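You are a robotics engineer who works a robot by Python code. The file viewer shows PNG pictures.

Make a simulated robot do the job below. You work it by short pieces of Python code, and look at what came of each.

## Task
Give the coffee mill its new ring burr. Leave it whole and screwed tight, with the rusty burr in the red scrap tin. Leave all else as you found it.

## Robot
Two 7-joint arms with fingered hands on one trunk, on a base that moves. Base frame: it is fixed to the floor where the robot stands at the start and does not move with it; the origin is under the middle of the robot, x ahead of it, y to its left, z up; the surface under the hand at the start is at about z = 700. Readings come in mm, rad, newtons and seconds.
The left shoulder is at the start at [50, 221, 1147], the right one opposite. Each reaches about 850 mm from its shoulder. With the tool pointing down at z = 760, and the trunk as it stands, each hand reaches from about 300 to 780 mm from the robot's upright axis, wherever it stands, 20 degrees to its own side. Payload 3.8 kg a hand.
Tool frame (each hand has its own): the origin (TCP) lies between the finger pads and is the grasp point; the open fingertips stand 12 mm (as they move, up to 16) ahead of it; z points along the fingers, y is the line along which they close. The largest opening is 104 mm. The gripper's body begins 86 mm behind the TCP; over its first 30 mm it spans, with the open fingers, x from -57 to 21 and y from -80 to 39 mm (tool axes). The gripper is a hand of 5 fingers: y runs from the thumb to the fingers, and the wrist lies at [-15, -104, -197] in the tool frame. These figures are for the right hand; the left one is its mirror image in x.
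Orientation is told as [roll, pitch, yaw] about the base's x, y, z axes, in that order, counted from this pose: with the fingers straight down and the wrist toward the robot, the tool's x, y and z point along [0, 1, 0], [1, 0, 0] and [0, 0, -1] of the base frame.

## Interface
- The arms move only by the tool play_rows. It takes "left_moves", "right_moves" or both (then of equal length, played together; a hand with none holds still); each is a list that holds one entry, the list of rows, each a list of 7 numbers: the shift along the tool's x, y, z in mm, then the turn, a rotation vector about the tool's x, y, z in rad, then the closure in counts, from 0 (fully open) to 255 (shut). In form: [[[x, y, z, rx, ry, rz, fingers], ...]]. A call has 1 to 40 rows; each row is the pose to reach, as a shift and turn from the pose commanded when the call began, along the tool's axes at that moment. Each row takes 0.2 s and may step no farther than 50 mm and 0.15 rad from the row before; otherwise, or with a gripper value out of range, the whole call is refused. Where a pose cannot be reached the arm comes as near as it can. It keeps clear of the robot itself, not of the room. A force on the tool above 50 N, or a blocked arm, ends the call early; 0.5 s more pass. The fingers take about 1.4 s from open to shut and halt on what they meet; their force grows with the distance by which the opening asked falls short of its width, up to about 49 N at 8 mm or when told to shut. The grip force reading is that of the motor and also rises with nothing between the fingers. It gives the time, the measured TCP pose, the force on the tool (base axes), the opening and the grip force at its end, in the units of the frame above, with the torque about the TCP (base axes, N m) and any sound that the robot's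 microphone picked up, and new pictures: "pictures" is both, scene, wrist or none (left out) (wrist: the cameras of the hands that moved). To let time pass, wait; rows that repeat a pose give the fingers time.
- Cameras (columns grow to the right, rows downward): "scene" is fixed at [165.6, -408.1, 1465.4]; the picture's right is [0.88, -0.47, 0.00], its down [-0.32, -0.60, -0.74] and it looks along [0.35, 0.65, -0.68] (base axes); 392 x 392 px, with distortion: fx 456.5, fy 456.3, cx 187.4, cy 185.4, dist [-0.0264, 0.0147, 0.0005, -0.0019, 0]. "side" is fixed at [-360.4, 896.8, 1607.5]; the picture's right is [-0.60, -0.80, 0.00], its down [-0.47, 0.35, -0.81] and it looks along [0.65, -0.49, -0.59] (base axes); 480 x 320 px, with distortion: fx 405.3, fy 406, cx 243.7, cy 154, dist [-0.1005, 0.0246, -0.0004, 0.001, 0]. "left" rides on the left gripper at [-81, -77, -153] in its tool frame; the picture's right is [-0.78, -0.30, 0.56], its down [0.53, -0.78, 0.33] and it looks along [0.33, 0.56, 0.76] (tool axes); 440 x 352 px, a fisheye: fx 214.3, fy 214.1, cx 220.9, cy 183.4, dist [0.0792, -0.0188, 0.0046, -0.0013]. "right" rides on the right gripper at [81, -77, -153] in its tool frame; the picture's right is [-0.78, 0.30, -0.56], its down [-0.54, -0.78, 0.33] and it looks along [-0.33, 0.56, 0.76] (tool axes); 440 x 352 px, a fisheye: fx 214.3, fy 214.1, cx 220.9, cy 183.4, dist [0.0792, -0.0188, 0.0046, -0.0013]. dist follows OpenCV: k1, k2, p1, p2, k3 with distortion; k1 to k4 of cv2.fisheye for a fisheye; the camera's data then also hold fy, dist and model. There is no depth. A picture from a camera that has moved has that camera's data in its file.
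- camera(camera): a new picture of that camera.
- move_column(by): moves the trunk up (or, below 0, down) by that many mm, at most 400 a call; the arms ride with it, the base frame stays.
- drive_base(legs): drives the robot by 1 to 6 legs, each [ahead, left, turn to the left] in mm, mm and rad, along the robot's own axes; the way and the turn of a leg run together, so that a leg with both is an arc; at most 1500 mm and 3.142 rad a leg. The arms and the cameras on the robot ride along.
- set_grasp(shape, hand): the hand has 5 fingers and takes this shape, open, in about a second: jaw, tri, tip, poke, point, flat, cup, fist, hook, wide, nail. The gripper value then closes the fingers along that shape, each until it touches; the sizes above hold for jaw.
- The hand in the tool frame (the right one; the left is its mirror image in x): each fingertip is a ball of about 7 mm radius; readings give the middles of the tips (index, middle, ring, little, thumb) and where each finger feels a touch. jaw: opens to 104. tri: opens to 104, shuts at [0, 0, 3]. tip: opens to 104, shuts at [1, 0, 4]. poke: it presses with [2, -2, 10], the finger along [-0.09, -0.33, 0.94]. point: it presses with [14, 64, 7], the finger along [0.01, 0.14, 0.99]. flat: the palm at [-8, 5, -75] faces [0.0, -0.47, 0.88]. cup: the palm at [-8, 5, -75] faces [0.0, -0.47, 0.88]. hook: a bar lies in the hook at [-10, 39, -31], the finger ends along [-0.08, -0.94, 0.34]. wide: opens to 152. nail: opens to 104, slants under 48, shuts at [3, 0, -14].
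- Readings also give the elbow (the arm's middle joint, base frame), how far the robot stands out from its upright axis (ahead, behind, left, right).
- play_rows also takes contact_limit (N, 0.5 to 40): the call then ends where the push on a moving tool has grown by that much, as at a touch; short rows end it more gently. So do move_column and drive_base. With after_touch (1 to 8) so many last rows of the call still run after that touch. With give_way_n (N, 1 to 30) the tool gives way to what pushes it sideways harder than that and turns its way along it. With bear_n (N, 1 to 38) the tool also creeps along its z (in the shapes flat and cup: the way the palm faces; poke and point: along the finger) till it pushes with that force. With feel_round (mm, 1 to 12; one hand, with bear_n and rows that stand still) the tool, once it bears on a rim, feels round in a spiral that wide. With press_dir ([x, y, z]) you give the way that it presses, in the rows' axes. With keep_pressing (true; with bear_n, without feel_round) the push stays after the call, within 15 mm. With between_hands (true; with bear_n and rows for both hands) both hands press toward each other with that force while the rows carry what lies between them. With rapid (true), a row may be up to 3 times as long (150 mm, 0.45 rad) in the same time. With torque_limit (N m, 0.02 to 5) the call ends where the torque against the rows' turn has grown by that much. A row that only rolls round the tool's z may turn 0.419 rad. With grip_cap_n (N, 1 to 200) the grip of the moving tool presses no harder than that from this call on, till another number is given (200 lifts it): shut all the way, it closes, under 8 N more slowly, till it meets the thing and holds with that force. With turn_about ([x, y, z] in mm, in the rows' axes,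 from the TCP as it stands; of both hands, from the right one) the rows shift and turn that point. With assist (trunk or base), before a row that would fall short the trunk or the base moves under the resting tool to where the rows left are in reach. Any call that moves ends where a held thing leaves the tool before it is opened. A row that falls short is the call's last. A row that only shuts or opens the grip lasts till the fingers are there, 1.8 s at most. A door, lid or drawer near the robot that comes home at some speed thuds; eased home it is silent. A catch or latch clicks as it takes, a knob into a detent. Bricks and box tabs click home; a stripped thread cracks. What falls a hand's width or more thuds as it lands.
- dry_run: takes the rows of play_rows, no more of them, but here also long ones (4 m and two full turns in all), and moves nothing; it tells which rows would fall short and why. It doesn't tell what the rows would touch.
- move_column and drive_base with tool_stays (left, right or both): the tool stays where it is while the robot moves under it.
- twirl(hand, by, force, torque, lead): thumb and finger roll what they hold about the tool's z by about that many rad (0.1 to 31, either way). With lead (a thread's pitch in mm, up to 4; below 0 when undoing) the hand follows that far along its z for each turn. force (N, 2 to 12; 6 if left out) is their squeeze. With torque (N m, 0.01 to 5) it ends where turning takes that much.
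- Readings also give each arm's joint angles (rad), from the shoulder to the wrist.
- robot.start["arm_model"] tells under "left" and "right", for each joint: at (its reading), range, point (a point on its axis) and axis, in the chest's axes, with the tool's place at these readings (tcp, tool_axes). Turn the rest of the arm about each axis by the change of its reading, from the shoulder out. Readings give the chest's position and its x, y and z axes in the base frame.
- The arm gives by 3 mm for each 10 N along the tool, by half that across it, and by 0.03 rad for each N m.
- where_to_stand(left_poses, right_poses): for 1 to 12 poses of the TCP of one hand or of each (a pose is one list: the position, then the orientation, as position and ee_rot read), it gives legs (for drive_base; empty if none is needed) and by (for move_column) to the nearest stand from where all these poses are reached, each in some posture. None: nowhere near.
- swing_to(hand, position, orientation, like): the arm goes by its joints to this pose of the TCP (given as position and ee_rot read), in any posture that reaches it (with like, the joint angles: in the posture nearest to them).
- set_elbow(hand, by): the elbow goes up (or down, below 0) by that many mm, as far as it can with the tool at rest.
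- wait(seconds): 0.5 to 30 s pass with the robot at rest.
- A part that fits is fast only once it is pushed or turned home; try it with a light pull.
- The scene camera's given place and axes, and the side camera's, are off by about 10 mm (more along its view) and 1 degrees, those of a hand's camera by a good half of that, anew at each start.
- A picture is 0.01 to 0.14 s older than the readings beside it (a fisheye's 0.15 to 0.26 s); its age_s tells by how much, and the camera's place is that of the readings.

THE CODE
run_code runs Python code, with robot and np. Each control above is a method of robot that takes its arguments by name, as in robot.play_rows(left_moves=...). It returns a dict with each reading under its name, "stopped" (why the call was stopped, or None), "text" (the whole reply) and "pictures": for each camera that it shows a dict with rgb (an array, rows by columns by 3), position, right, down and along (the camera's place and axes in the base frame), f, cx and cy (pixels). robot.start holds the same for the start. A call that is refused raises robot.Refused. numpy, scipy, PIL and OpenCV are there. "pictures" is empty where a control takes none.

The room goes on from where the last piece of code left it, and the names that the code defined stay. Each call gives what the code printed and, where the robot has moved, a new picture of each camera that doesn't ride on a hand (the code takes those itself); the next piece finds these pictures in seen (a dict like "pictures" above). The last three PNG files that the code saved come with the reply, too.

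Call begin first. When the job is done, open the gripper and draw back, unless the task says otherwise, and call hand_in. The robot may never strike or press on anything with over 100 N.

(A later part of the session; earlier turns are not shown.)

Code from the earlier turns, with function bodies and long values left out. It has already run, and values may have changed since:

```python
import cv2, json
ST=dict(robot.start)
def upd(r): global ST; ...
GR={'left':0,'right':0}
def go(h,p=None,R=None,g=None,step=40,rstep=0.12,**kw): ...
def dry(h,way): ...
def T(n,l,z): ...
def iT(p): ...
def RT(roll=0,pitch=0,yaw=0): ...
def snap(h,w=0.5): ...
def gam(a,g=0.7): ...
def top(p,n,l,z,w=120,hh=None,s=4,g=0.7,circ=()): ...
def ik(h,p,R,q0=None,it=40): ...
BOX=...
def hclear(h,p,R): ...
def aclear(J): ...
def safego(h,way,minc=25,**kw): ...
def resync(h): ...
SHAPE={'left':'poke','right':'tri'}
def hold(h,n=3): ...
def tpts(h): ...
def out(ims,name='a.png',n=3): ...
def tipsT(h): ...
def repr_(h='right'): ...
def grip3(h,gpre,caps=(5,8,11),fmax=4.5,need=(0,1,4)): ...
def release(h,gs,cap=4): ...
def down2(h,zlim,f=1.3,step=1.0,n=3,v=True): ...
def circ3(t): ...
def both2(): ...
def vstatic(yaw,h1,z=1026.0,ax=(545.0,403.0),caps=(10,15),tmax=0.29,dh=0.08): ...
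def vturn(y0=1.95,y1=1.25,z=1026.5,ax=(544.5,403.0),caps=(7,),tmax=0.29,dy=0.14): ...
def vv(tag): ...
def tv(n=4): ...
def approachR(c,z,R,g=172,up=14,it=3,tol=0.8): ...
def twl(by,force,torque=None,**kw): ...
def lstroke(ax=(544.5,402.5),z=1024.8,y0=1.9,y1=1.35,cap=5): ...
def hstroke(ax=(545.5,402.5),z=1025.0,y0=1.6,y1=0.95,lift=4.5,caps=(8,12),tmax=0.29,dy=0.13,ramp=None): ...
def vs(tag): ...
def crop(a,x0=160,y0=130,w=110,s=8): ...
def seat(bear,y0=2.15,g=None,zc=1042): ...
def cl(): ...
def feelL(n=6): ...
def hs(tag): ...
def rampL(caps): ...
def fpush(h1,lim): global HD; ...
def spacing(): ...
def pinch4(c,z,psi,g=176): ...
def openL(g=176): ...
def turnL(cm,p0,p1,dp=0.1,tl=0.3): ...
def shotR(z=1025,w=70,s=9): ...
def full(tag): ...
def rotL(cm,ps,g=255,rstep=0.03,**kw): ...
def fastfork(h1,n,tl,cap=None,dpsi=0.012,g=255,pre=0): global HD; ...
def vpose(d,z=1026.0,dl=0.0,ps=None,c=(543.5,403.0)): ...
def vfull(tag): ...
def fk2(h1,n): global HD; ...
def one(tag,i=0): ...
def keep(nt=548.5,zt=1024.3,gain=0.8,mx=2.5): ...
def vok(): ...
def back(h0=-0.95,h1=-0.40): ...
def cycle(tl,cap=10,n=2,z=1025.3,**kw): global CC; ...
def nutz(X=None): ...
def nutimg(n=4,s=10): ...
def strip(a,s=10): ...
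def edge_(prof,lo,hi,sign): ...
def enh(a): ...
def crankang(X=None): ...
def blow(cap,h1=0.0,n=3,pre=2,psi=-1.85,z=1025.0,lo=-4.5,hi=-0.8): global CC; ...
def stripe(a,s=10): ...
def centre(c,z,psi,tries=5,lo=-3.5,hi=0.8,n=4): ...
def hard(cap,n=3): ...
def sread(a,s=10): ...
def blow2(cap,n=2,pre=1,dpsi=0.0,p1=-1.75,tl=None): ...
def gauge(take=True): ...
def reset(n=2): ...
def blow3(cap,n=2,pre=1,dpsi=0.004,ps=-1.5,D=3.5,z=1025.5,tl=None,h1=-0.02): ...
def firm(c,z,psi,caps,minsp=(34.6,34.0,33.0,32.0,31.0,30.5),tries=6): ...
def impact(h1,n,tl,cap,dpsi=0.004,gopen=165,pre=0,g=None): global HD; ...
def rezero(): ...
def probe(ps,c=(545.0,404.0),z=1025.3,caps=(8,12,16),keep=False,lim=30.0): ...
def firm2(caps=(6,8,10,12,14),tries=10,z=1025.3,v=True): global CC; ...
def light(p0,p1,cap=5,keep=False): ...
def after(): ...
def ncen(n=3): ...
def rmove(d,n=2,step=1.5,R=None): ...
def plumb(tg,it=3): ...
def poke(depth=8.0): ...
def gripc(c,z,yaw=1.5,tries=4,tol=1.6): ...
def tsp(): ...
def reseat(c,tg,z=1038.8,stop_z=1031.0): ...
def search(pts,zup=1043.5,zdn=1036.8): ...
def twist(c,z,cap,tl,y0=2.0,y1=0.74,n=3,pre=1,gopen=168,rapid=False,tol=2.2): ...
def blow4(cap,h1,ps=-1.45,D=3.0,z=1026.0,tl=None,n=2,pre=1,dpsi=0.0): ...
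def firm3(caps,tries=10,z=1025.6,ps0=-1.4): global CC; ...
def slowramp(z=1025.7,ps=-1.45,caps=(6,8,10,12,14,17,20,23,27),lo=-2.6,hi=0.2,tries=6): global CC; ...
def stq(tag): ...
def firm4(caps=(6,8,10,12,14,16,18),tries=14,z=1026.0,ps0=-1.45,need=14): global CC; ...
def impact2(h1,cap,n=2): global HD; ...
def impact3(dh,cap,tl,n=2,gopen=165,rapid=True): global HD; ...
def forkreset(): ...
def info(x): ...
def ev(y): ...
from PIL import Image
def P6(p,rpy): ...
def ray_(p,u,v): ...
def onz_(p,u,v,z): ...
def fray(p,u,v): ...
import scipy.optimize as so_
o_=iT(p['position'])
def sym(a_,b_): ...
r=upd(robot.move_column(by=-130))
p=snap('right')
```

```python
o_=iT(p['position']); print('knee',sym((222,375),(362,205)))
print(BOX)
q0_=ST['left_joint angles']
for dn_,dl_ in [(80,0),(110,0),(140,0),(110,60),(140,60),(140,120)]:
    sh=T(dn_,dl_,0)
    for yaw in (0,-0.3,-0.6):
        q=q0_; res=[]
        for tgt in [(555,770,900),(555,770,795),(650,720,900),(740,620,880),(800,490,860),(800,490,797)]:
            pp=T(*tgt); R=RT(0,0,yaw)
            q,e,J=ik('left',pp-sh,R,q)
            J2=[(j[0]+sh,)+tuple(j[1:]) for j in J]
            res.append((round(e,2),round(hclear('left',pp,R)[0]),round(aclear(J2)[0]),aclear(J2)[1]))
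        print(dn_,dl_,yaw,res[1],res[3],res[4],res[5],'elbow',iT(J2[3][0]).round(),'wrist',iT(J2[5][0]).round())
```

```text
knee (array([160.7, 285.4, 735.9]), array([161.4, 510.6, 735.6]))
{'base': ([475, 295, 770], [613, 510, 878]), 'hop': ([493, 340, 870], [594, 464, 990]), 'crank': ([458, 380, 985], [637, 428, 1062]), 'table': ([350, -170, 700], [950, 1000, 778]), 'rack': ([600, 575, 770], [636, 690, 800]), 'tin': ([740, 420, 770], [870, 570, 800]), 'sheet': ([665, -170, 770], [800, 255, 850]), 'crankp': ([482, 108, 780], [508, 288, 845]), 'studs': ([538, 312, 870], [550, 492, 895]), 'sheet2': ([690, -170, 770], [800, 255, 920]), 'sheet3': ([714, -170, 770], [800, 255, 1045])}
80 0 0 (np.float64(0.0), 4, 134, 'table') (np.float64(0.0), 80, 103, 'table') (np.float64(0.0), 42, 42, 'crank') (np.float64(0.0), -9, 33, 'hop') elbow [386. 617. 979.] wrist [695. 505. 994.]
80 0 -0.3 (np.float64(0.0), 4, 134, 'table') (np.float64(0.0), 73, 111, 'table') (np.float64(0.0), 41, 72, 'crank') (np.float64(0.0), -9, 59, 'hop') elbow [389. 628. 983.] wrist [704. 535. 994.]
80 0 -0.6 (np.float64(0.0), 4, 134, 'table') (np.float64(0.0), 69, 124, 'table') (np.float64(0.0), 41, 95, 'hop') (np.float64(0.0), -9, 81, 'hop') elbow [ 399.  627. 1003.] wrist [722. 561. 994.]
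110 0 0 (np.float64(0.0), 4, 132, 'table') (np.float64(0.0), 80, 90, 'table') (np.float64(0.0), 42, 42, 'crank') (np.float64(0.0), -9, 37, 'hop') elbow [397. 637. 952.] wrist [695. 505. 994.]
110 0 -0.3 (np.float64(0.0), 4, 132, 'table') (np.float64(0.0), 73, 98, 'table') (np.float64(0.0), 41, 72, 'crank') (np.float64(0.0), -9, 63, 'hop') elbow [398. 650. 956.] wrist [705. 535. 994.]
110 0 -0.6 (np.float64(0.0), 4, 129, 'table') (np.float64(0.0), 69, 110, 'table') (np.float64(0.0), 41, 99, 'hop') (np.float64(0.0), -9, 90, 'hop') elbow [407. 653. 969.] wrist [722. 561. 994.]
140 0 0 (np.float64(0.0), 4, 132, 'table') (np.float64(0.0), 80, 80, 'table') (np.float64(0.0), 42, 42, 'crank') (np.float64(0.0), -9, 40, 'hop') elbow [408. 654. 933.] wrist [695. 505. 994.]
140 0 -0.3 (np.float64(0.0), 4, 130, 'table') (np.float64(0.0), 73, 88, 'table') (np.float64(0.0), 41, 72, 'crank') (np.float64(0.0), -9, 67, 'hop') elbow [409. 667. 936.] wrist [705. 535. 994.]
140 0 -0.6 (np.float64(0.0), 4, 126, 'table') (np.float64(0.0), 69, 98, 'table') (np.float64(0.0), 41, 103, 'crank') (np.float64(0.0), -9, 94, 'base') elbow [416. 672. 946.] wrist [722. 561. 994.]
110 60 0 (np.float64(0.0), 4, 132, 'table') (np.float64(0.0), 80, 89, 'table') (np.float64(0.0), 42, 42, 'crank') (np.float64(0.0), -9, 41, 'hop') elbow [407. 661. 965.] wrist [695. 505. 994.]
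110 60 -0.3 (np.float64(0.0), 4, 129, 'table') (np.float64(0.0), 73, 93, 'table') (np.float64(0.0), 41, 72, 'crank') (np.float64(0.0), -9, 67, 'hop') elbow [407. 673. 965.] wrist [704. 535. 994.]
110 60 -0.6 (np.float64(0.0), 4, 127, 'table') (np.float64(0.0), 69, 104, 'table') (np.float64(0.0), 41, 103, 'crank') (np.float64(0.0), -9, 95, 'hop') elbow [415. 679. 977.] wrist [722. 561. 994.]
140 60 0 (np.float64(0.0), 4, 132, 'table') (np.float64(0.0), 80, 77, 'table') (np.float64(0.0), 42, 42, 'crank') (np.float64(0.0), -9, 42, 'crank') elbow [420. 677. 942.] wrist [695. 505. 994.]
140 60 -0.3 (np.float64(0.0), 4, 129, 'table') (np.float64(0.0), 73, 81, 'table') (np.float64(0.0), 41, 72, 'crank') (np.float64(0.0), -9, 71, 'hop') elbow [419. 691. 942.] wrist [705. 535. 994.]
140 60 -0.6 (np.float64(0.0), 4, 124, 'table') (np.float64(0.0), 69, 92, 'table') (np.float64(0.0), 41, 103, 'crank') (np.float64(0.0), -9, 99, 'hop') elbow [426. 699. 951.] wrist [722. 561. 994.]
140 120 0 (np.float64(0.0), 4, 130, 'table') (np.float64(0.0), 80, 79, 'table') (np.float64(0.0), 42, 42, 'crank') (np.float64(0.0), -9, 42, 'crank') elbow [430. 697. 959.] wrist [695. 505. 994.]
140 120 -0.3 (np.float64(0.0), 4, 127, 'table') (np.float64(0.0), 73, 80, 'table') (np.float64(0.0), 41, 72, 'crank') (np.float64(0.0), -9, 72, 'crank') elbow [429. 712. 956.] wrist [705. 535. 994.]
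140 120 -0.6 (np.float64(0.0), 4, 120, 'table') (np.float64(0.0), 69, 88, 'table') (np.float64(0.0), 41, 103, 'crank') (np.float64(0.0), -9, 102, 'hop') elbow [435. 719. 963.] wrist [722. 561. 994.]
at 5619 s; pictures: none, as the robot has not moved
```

```python
resync('right'); safego('right',[(T(350,90,1080),RT(0,0,0.7),100)])
r=upd(robot.drive_base(legs=[[90,0,0]],contact_limit=6)); resync('left'); resync('right'); print(r['stopped'],ST['robot x, y, heading'],iT(ST['chest position']),ST.get('heard') if 'heard' in r else '')
repr_('left'); repr_('right')
r=safego('left',[(T(555.5,770,900),RT(0,0,-0.6),0)])
repr_('left')
p=snap('left'); out([top(p,555.5,770,801,140,s=5,circ=(22,27)),gam(cv2.resize(p['rgb'],(880,704)),0.7)],n=2)
```

```text
clear hand 182 crankp arm 320 sheet3 ikerr 0.0
None [-34.1, 403.9, 0.316] [ 109.   394.3 1137.6] 
5623.2 tcp [543.1 720.  949.8] d [0. 0. 0.] mF [0.1 0.2 0.2] M [0.02, 0.01, -0.04] gap 98.0 gf 0.0 tips [[-7.5, 57.2, 2.4], [9.3, 59.0, 4.0], [0.5, -59.8, 2.5]] 
     touch [] 
5623.2 tcp [ 440.5   90.8 1077.7] d [0. 0. 0.] mF [ 0.2 -0.2 -0.3] M [0.0, 0.01, -0.02] gap 62.1 gf 0.1 tips [[7.1, 38.1, 3.5], [-9.5, 39.1, 4.3], [0.9, -39.4, 2.5]] 
     touch [] 
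clear hand 97 rack arm 141 table ikerr 0.0
5624.4 tcp [555.2 771.1 900.2] d [-0.3  1.1  0.2] mF [0.1 0.2 0.2] M [-0.04, 0.02, -0.02] gap 98.0 gf 0.1 tips [[-7.5, 57.2, 2.4], [9.3, 59.0, 4.0], [0.5, -59.8, 2.5]] 
     touch []
at 5625 s; pictures: scene, side, a.png
```

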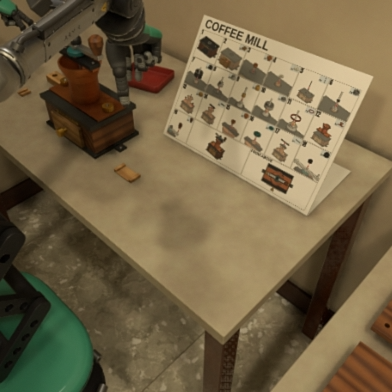

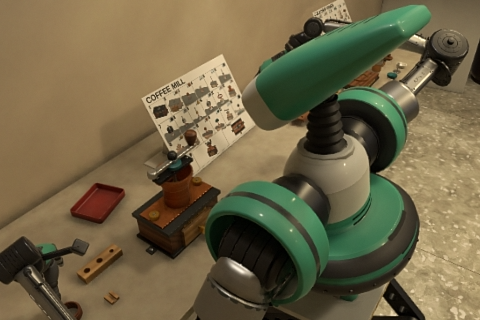

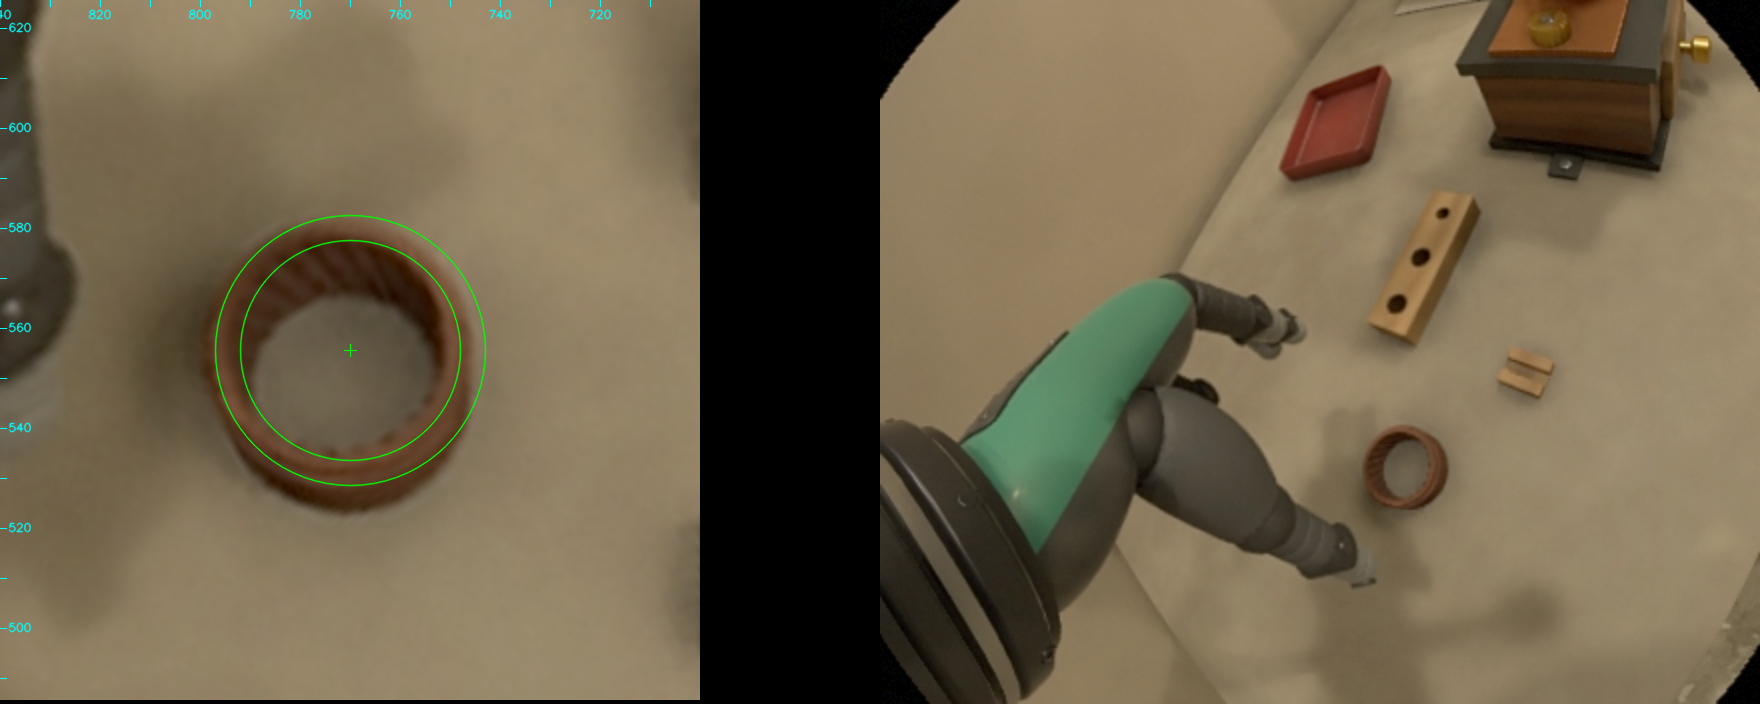

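```python
r=safego('left',[(T(555.5,772.3,840),RT(0,0,-0.6),55)],minc=10)
repr_('left')
p2=snap('left'); out([top(p2,555.5,772.3,801,100,s=7,circ=(20,25)),top(p2,555.5,772.3,780,100,s=7,circ=(18,25)),top(p,807,482,802,200,s=3.5)],n=3)
```

```text
clear hand 49 table arm 145 table ikerr 0.0
5625.7 tcp [553.4 773.1 838.4] d [-2.1  0.8 -1.6] mF [-0.1  0.2  0.3] M [-0.01, 0.0, -0.01] gap 85.1 gf 0.1 tips [[-8.3, 49.5, 4.7], [9.3, 48.2, 4.7], [0.1, -48.5, 3.3]] 
     touch []
at 5626 s; pictures: scene, side
```

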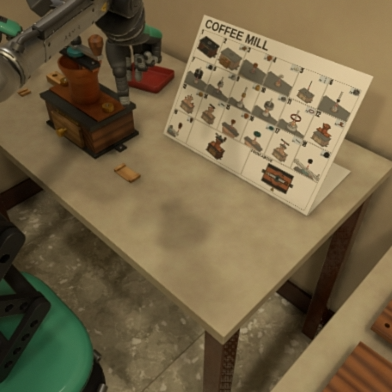

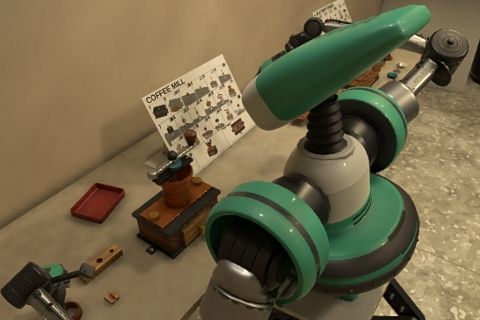

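```python
out([top(p2,555.5,772.3,801,100,s=6,circ=(20,25)),top(p2,555.5,772.3,780,100,s=6,circ=(18,25)),top(p,807,482,802,200,s=3)],n=3)
```

```text
at 5626 s; pictures: a.png
```

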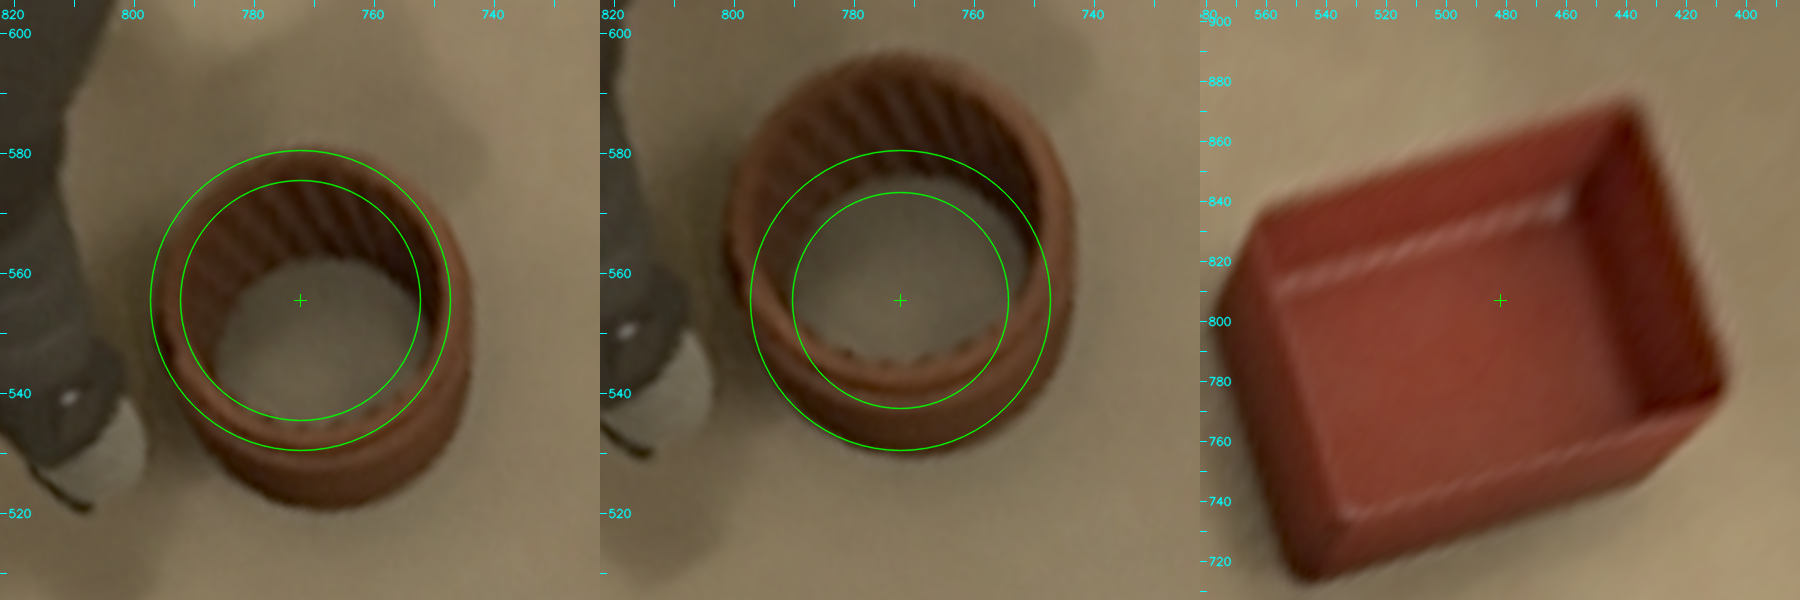

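```python
RB=RT(0,0,-0.6)
go('left',T(556,771.3,815),RB,70,step=12); hold('left',2); repr_('left')
go('left',T(556,771.3,796.5),RB,70,step=5,contact_limit=4); hold('left',3); repr_('left')
print([t.round(1) for t in tipsT('left')])
p3=snap('left'); out([top(p3,555.5,771.5,801,120,s=6,circ=(20,25)),gam(cv2.resize(p3['rgb'],(880,704)),0.7)],n=2)
```

```text
5627.7 tcp [556.  771.4 813.3] d [ 0.   0.1 -1.7] mF [-0.2  0.  -0.1] M [0.0, -0.04, -0.02] gap 75.8 gf 0.1 tips [[-9.5, 44.6, 3.9], [8.9, 44.8, 3.8], [0.0, -45.0, 2.9]] 
     touch [] 
5629.6 tcp [556.2 771.  796.8] d [ 0.2 -0.3  0.3] mF [ 0.1  0.1 -0. ] M [0.03, 0.0, 0.01] gap 75.8 gf 0.0 tips [[-9.5, 44.6, 3.9], [8.9, 44.8, 3.8], [0.0, -45.0, 2.9]] 
     touch [] 
[array([587.5, 737.9, 792.7]), array([598.1, 752.9, 792.8]), array([564.8, 795.3, 852.2]), array([571.2, 805.4, 857.7]), array([519.1, 796.5, 794.1])]
at 5630 s; pictures: scene, side, a.png
```

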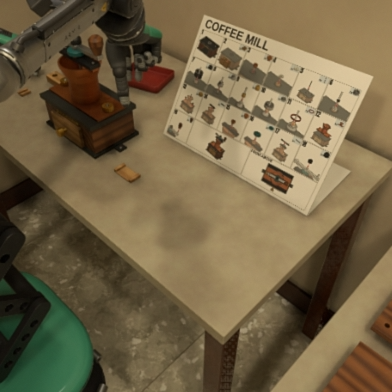

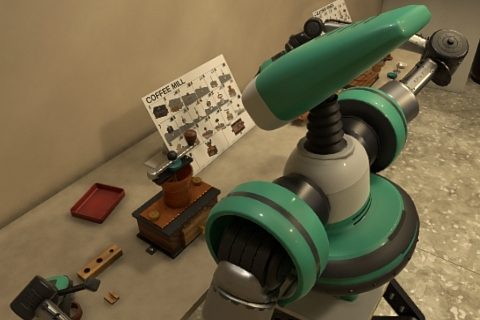

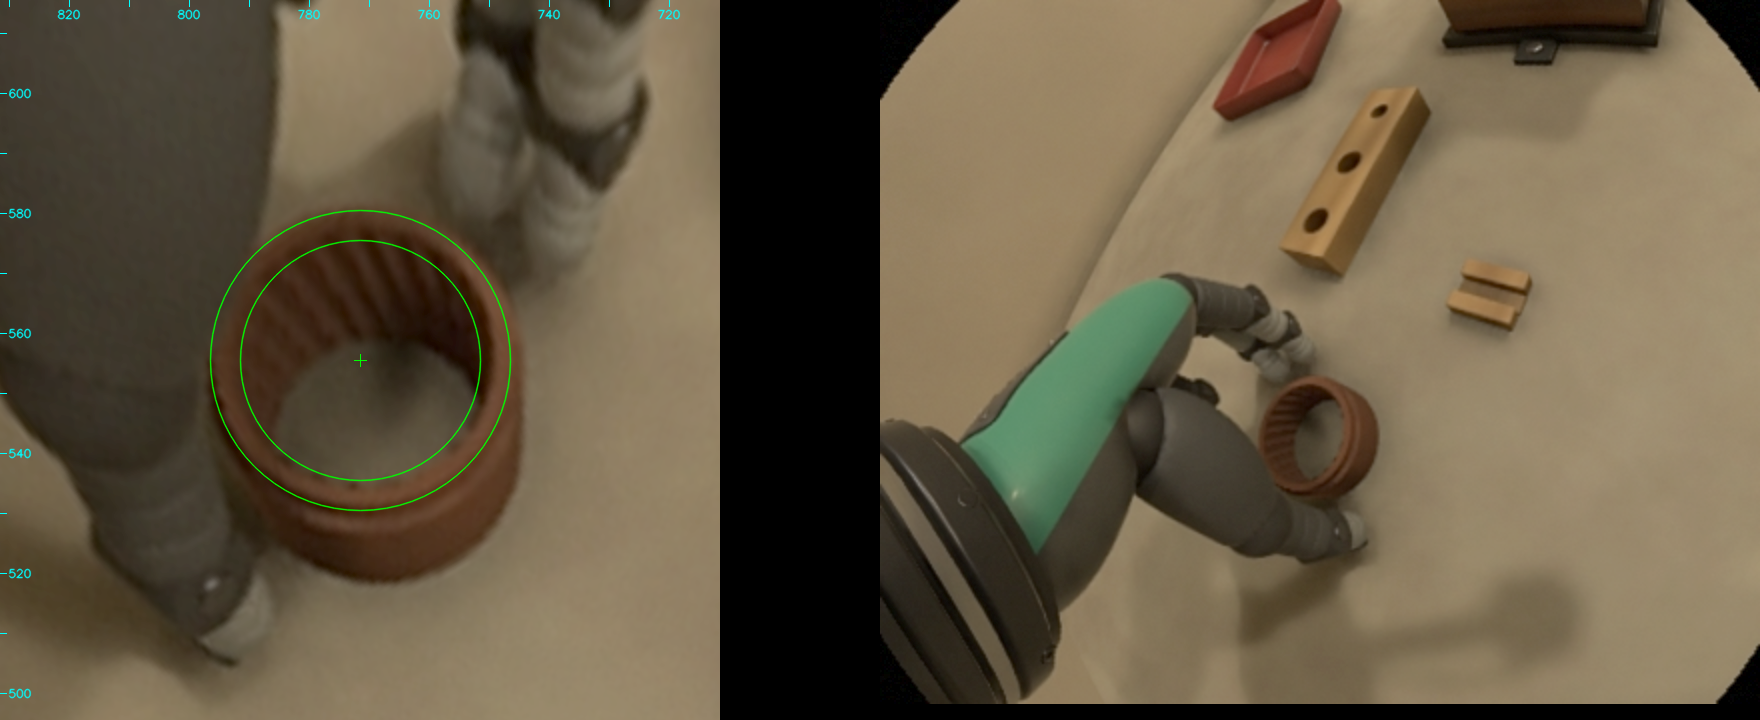

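```python
go('left',T(555.3,771.3,795.3),RB,70,step=3,contact_limit=4); hold('left',2)
ok=grip3('left',100,caps=(5,8,10))
if ok:
    go('left',T(555.3,771.3,812),RB,255,step=4); hold('left',4); repr_('left')
p4=snap('left'); out([top(p4,555.5,771.5,818,120,s=6,circ=(20,25)),gam(cv2.resize(p4['rgb'],(880,704)),0.7)],n=2)
```

```text
5637.4 tcp [554.3 770.9 794.9] d [-1.  -0.4 -0.4] mF [ 0.  -0.3  0. ] M [0.0, 0.03, 0.01] gap 46.1 gf 10.1 tips [[-9.2, 28.7, 3.7], [9.4, 30.3, 4.4], [-0.2, -32.9, 3.6]] 
     touch [(0, [-7.1, 23.5, 3.7]), (1, [7.0, 26.4, 3.4]), (4, [-0.4, -27.1, 2.5])] 
5639.6 tcp [554.9 769.8 811.1] d [-0.4 -1.5 -0.9] mF [ 0.3  0.1 -1.4] M [0.04, -0.04, 0.04] gap 46.1 gf 10.2 tips [[-9.2, 28.7, 3.7], [9.4, 30.3, 4.4], [-0.2, -32.9, 3.6]] 
     touch [(0, [-7.2, 23.9, 3.8]), (1, [7.3, 25.3, 4.2]), (4, [0.1, -26.8, 2.3])]
at 5640 s; pictures: scene, side, a.png
```

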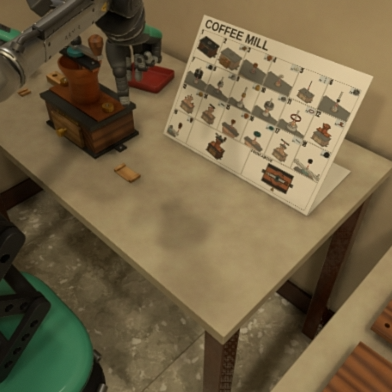

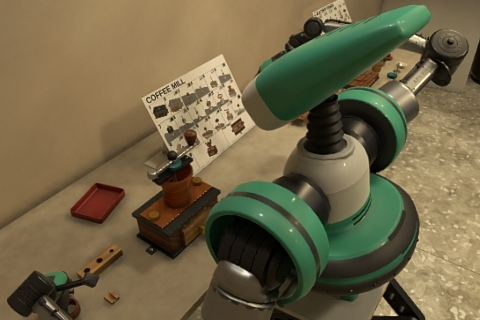

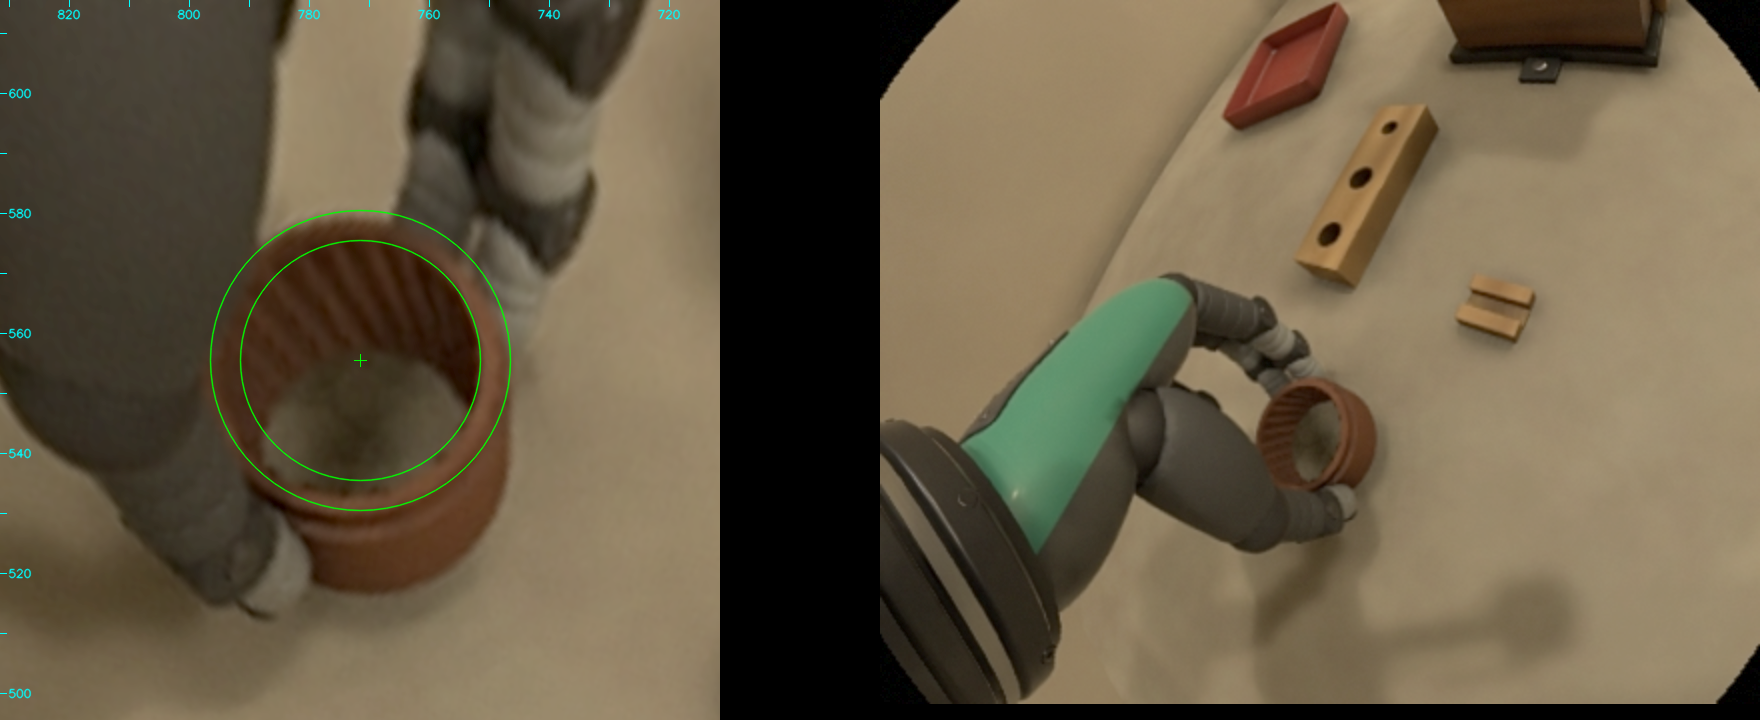

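```python
r=safego('left',[(T(556,771,840),RB,255),(T(690,750,840),RB,255),(T(770,640,840),RB,255)],step=16)
hold('left',3); repr_('left'); print(iT(np.array(ST['left_elbow'])))
p5=snap('left'); out([top(p5,805,485,802,200,s=3.5),gam(cv2.resize(p5['rgb'],(880,704)),0.7)],n=2)
```

```text
clear hand 34 table arm 103 table ikerr 0.001
5645.2 tcp [768.  638.3 838.5] d [-2.  -1.7 -1.5] mF [ 0.1  0.3 -1.4] M [0.0, 0.01, -0.03] gap 46.1 gf 10.0 tips [[-9.2, 28.7, 3.7], [9.4, 30.3, 4.4], [-0.2, -32.9, 3.6]] 
     touch [(0, [-7.0, 23.4, 3.8]), (1, [6.3, 25.3, 4.3]), (4, [-0.4, -27.7, 2.6])] 
[369.6 713.9 968.3]
at 5646 s; pictures: scene, side, a.png
```

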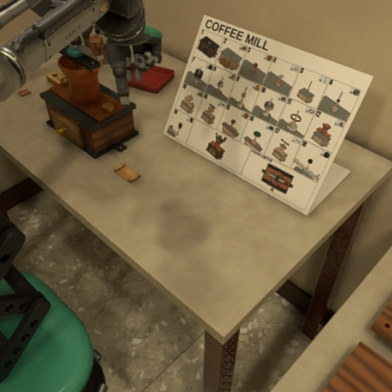

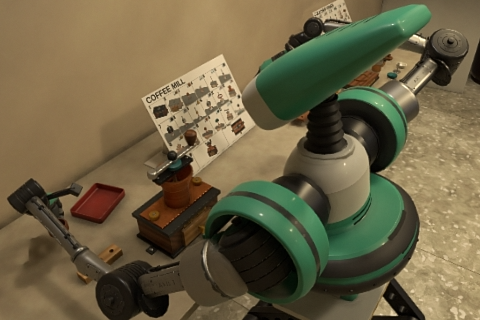

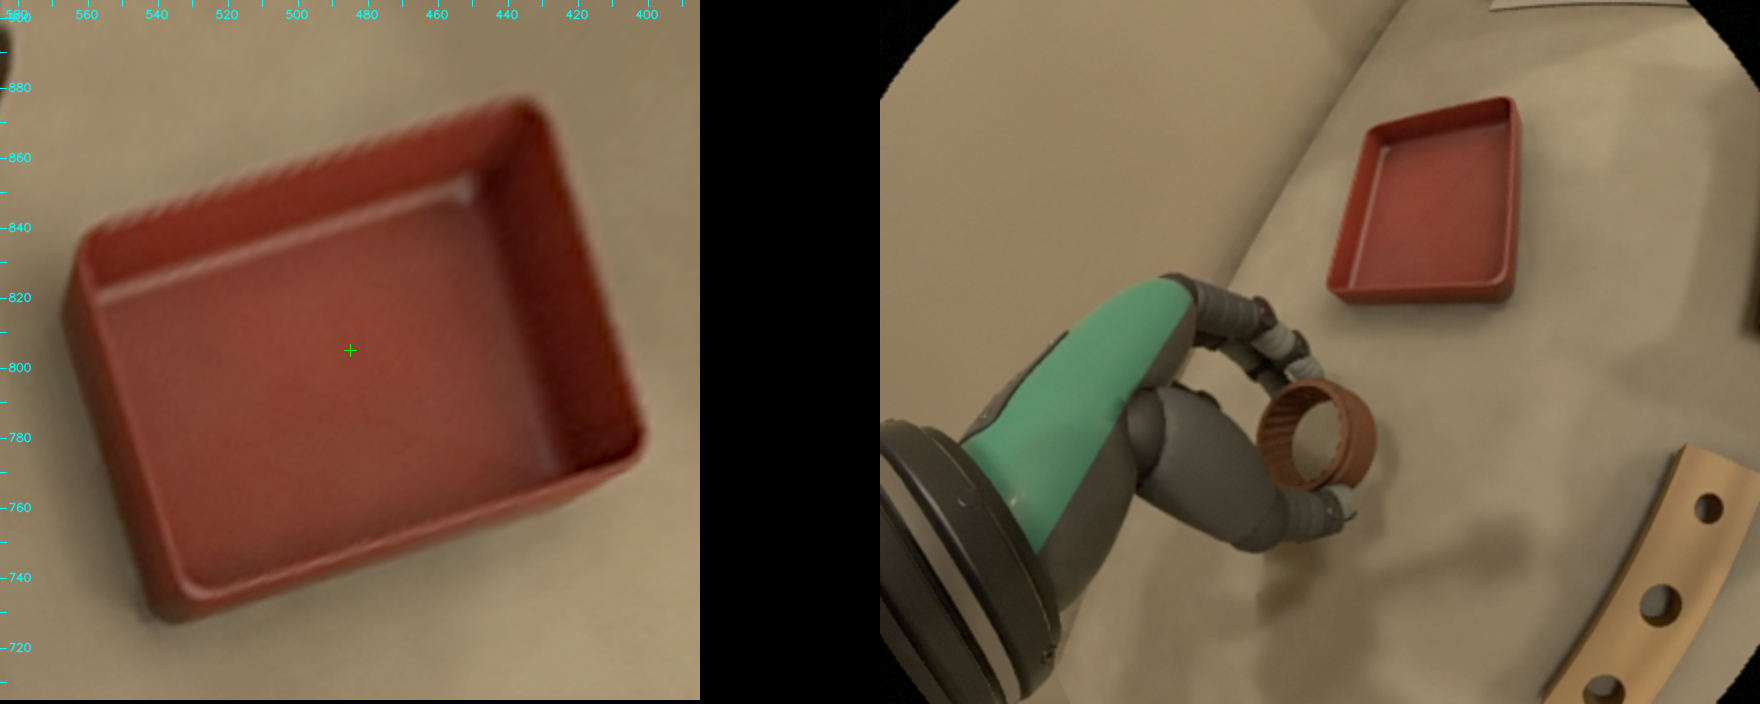

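```python
print(dry('left',[(T(803,486,840),RB,255),(T(803,486,797),RB,255)]))
r=safego('left',[(T(803,486,840),RB,255)],step=14,minc=15)
hold('left',3); repr_('left'); print(iT(np.array(ST['left_elbow'])),iT(ST['chest position']))
p6=snap('left'); out([top(p6,805,485,802,200,s=3.5),gam(cv2.resize(p6['rgb'],(880,704)),0.7)],n=2)
```

```text
every row is in reach
left fingertips at the last pose, as now bent (base frame): [[642.0, 691.0, 792.0], [648.0, 708.0, 792.0], [620.0, 733.0, 861.0], [623.0, 745.0, 866.0], [585.0, 717.0, 793.0]]
{'stopped': None, 'text': 'every row is in reach\nleft fingertips at the last pose, as now bent (base frame): [[642.0, 691.0, 792.0], [648.0, 708.0, 792.0], [620.0, 733.0, 861.0], [623.0, 745.0, 866.0], [585.0, 717.0, 793.0]]', 'every row is in reach': '', 'left fingertips at the last pose, as now bent (base frame)': [[642.0, 691.0, 792.0], [648.0, 708.0, 792.0], [620.0, 733.0, 861.0], [623.0, 745.0, 866.0], [585.0, 717.0, 793.0]], 'pictures': {}}
clear hand 25 tin arm 83 hop ikerr 0.002
5649.3 tcp [802.2 484.3 839.3] d [-0.8 -1.7 -0.7] mF [-0.2 -0.  -1.7] M [-0.03, 0.0, 0.0] gap 46.4 gf 10.3 tips [[-9.4, 28.9, 2.7], [9.4, 30.3, 4.4], [1.9, -32.9, 3.3]] 
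     touch [(0, [-6.4, 24.0, 4.3]), (1, [7.4, 25.7, 4.3]), (4, [1.0, -26.6, 3.6])] 
[411.4 629.8 996. ] [ 108.7  394.3 1137.5]
at 5650 s; pictures: scene, side, a.png
```

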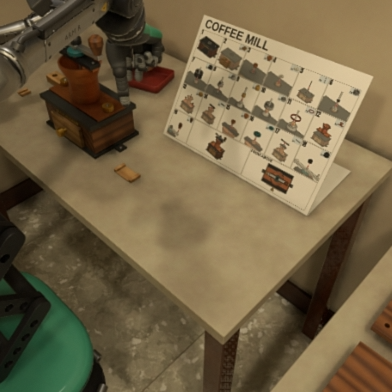

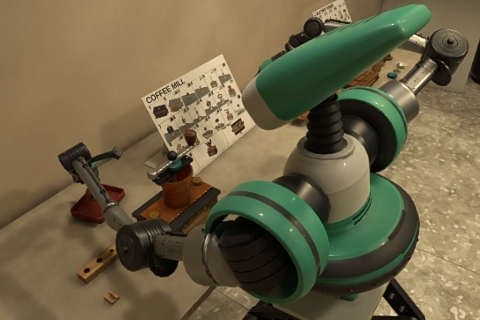

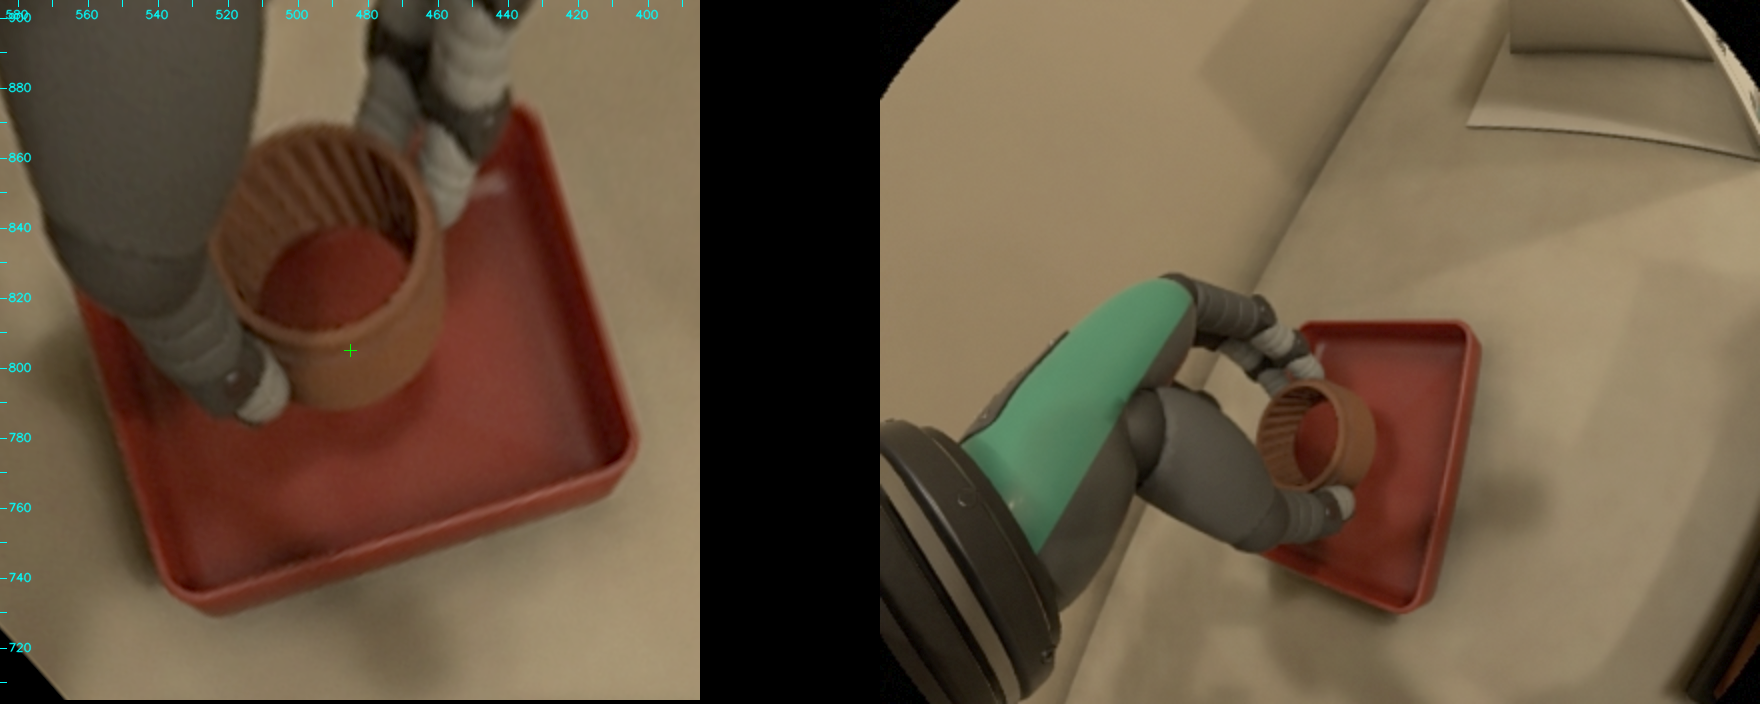

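```python
go('left',T(804,485,806),RB,255,step=5,contact_limit=3); hold('left',3); repr_('left')
if not ST.get('stopped'):
    t=down2('left',793,f=1.3,step=1.0,n=3)
repr_('left')
p7=snap('left'); out([top(p7,805,485,802,200,s=3.5),gam(cv2.resize(p7['rgb'],(880,704)),0.7)],n=2)
```

```text
5652.3 tcp [803.1 484.6 805.3] d [-0.9 -0.4 -0.7] mF [ 0.1  0.  -1.4] M [-0.01, -0.02, -0.02] gap 46.4 gf 10.2 tips [[-9.4, 28.9, 2.7], [9.4, 30.3, 4.4], [-0.1, -33.1, 3.3]] 
     touch [(0, [-7.4, 24.1, 3.9]), (1, [7.4, 24.6, 4.4]), (4, [0.4, -26.9, 2.5])] 
touch: cmd z 798.0 F [1.1 1.  2.2] F0 -1.24 [(799.8, -1.24), (800.6, -1.03), (799.5, -0.77), (798.4, 0.02), (798.1, 2.23)]
5660.6 tcp [804.1 485.  798.1] d [0.1 0.  0.1] mF [1.1 1.  2.2] M [0.06, 0.01, 0.03] gap 46.4 gf 10.1 tips [[-9.4, 28.9, 2.7], [8.2, 30.4, 4.2], [-0.7, -32.8, 3.3]] 
     touch [(0, [-7.6, 23.3, 2.3]), (1, [7.8, 25.0, 3.6]), (4, [-0.3, -27.3, 3.5])]
at 5661 s; pictures: scene, side, a.png
```

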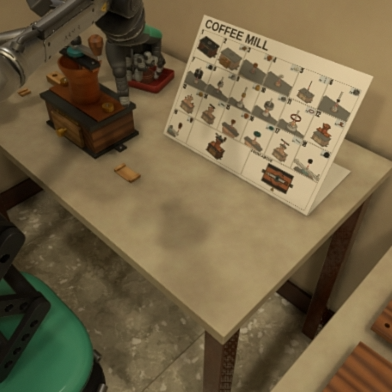

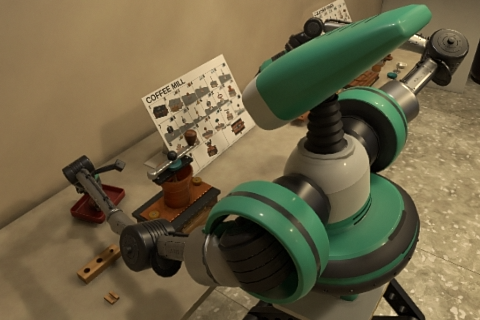

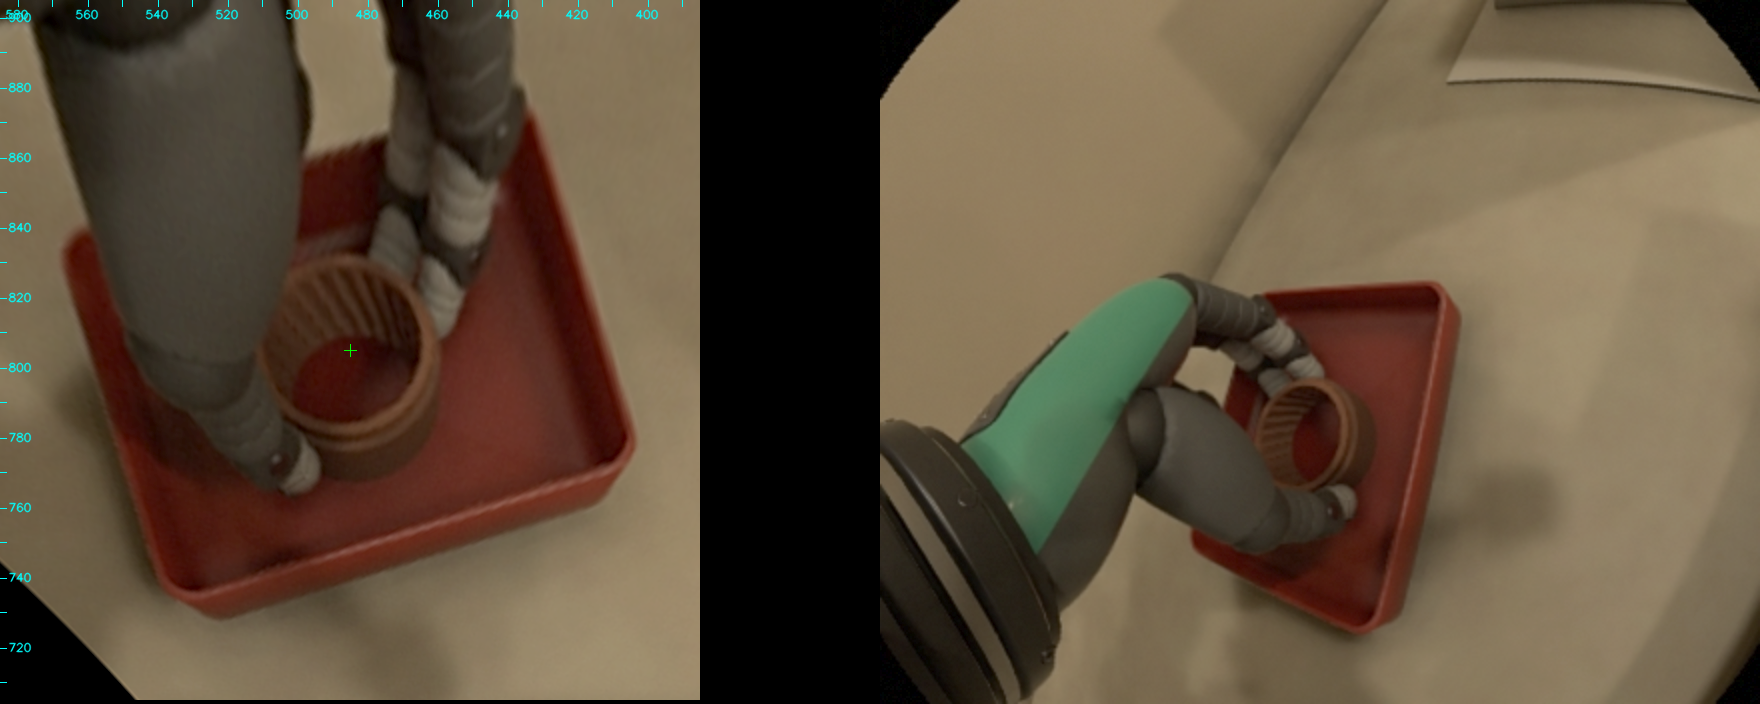

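```python
release('left',[125,112,100]); hold('left',2); repr_('left')
t=tpts('left')
if all(x is None for x in t):
    go('left',T(804,485,850),RB,100,step=7,contact_limit=4); hold('left',2); repr_('left')
    r=safego('left',[(T(775,600,870),RB,100)],step=25)
p8=snap('left'); out([top(p8,805,485,802,200,s=3.5),gam(cv2.resize(p8['rgb'],(880,704)),0.7)],n=2)
```

```text
5665.3 tcp [804.2 483.8 797.2] d [ 0.2 -1.2 -0.8] mF [-0.   0.2  0.2] M [-0.01, 0.01, -0.01] gap 61.6 gf 0.1 tips [[-8.9, 39.2, 2.6], [8.9, 39.4, 3.6], [0.8, -39.4, 2.3]] 
     touch [] 
5668.3 tcp [805.1 485.4 850.2] d [1.1 0.4 0.2] mF [ 0.4 -0.2 -0.2] M [-0.03, 0.02, 0.01] gap 61.6 gf 0.1 tips [[-8.9, 39.2, 2.6], [8.9, 39.4, 3.6], [0.8, -39.4, 2.3]] 
     touch [] 
clear hand 41 tin arm 105 hop ikerr 0.0
at 5670 s; pictures: scene, side, a.png
```

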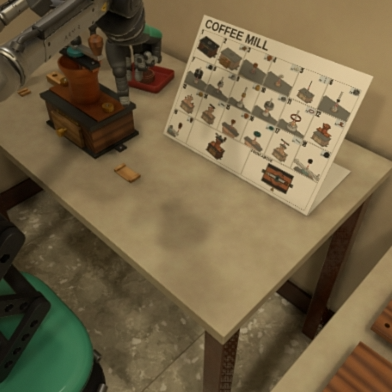

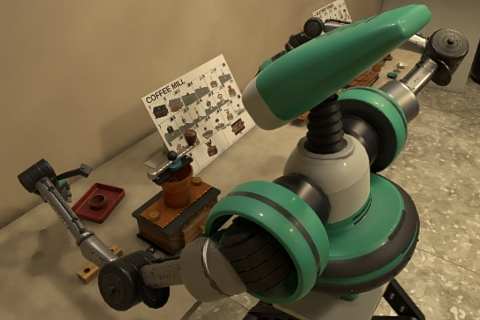

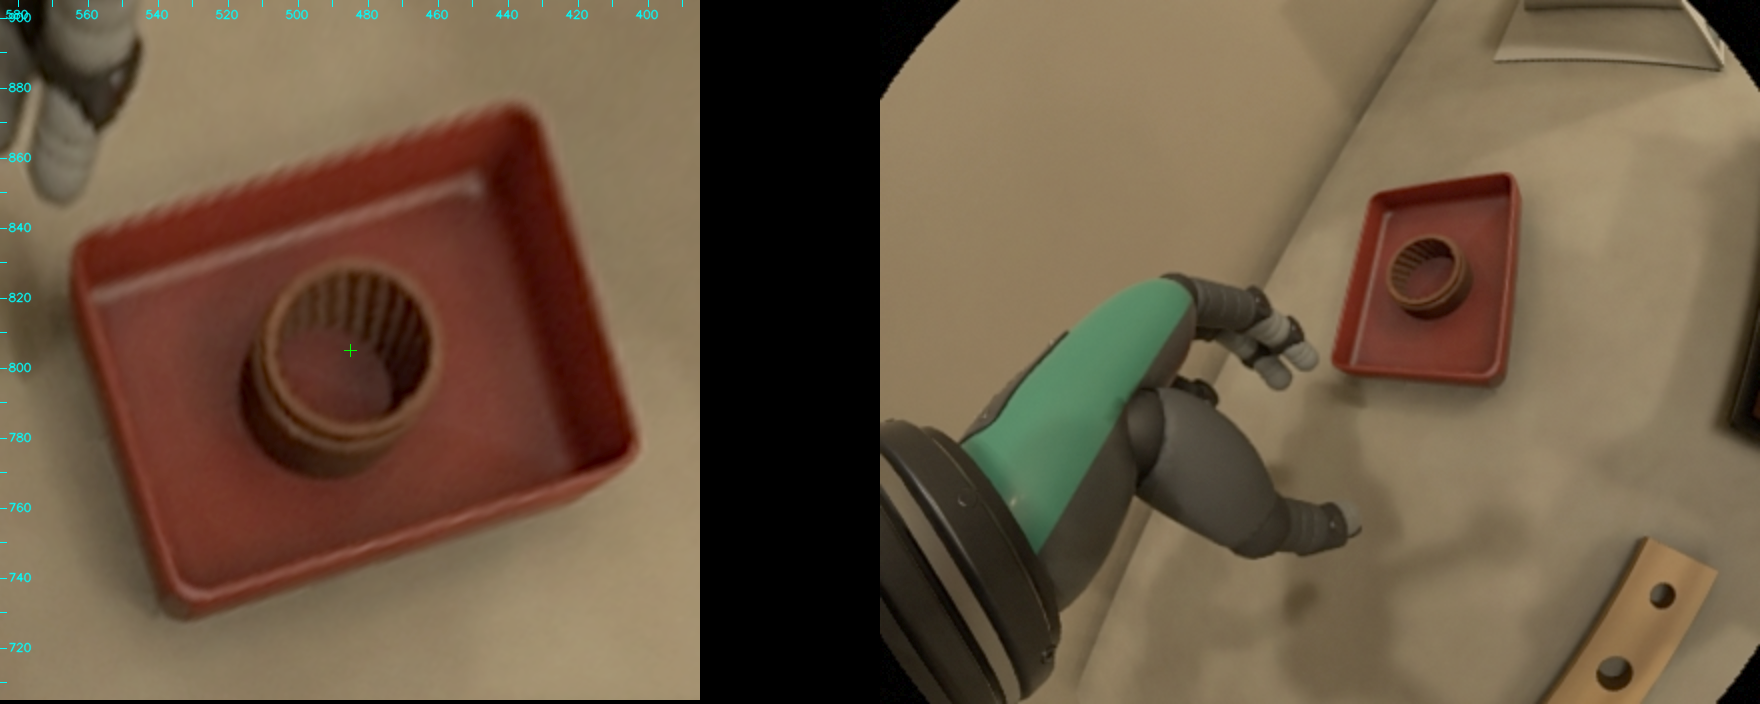

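```python
r=safego('left',[(T(700,700,920),RB,60),(T(560,740,980),RB,0)],step=30)
r=upd(robot.drive_base(legs=[[-90,0,0]])); resync('left'); resync('right'); print(r['stopped'],ST['robot x, y, heading'])
r=upd(robot.move_column(by=120)); resync('left'); resync('right'); print(r['stopped'],iT(ST['chest position']))
repr_('left'); repr_('right')
print(list(robot.start['pictures'].keys()))
s0=robot.start['pictures']['scene']['rgb']; d0=robot.start['pictures']['side']['rgb'] if 'side' in robot.start['pictures'] else None
s1=robot.camera(camera='scene')['pictures']['scene']['rgb']; d1=robot.camera(camera='side')['pictures']['side']['rgb']
up=lambda im,k: cv2.resize(gam(im,0.75),None,fx=k,fy=k,interpolation=cv2.INTER_CUBIC)
out([up(s0,2.4),up(s1,2.4)],'a.png',n=2)
if d0 is not None: out([up(d0,2),up(d1,2)],'b.png',n=2)
```

```text
clear hand 67 tin arm 111 table ikerr 0.0
None [-115.3, 375.9, 0.306]
None [ -12.8  394.3 1260.4]
5676.9 tcp [ 471.7  737.7 1097.2] d [0. 0. 0.] mF [ 0.3  0.4 -0.1] M [-0.01, -0.01, 0.01] gap 94.3 gf 0.1 tips [[-8.5, 57.9, 2.9], [9.4, 59.1, 3.9], [-0.1, -58.7, 0.7]] 
     touch [] 
5676.9 tcp [ 355.2   91.5 1196.1] d [0. 0. 0.] mF [ 0.3 -0.1  0.5] M [-0.03, 0.0, -0.01] gap 62.1 gf 0.2 tips [[7.1, 38.1, 3.5], [-9.5, 39.1, 4.3], [0.9, -39.4, 2.5]] 
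     touch [] 
['scene', 'right', 'left', 'side']
at 5677 s; pictures: scene, side, a.png, b.png
```

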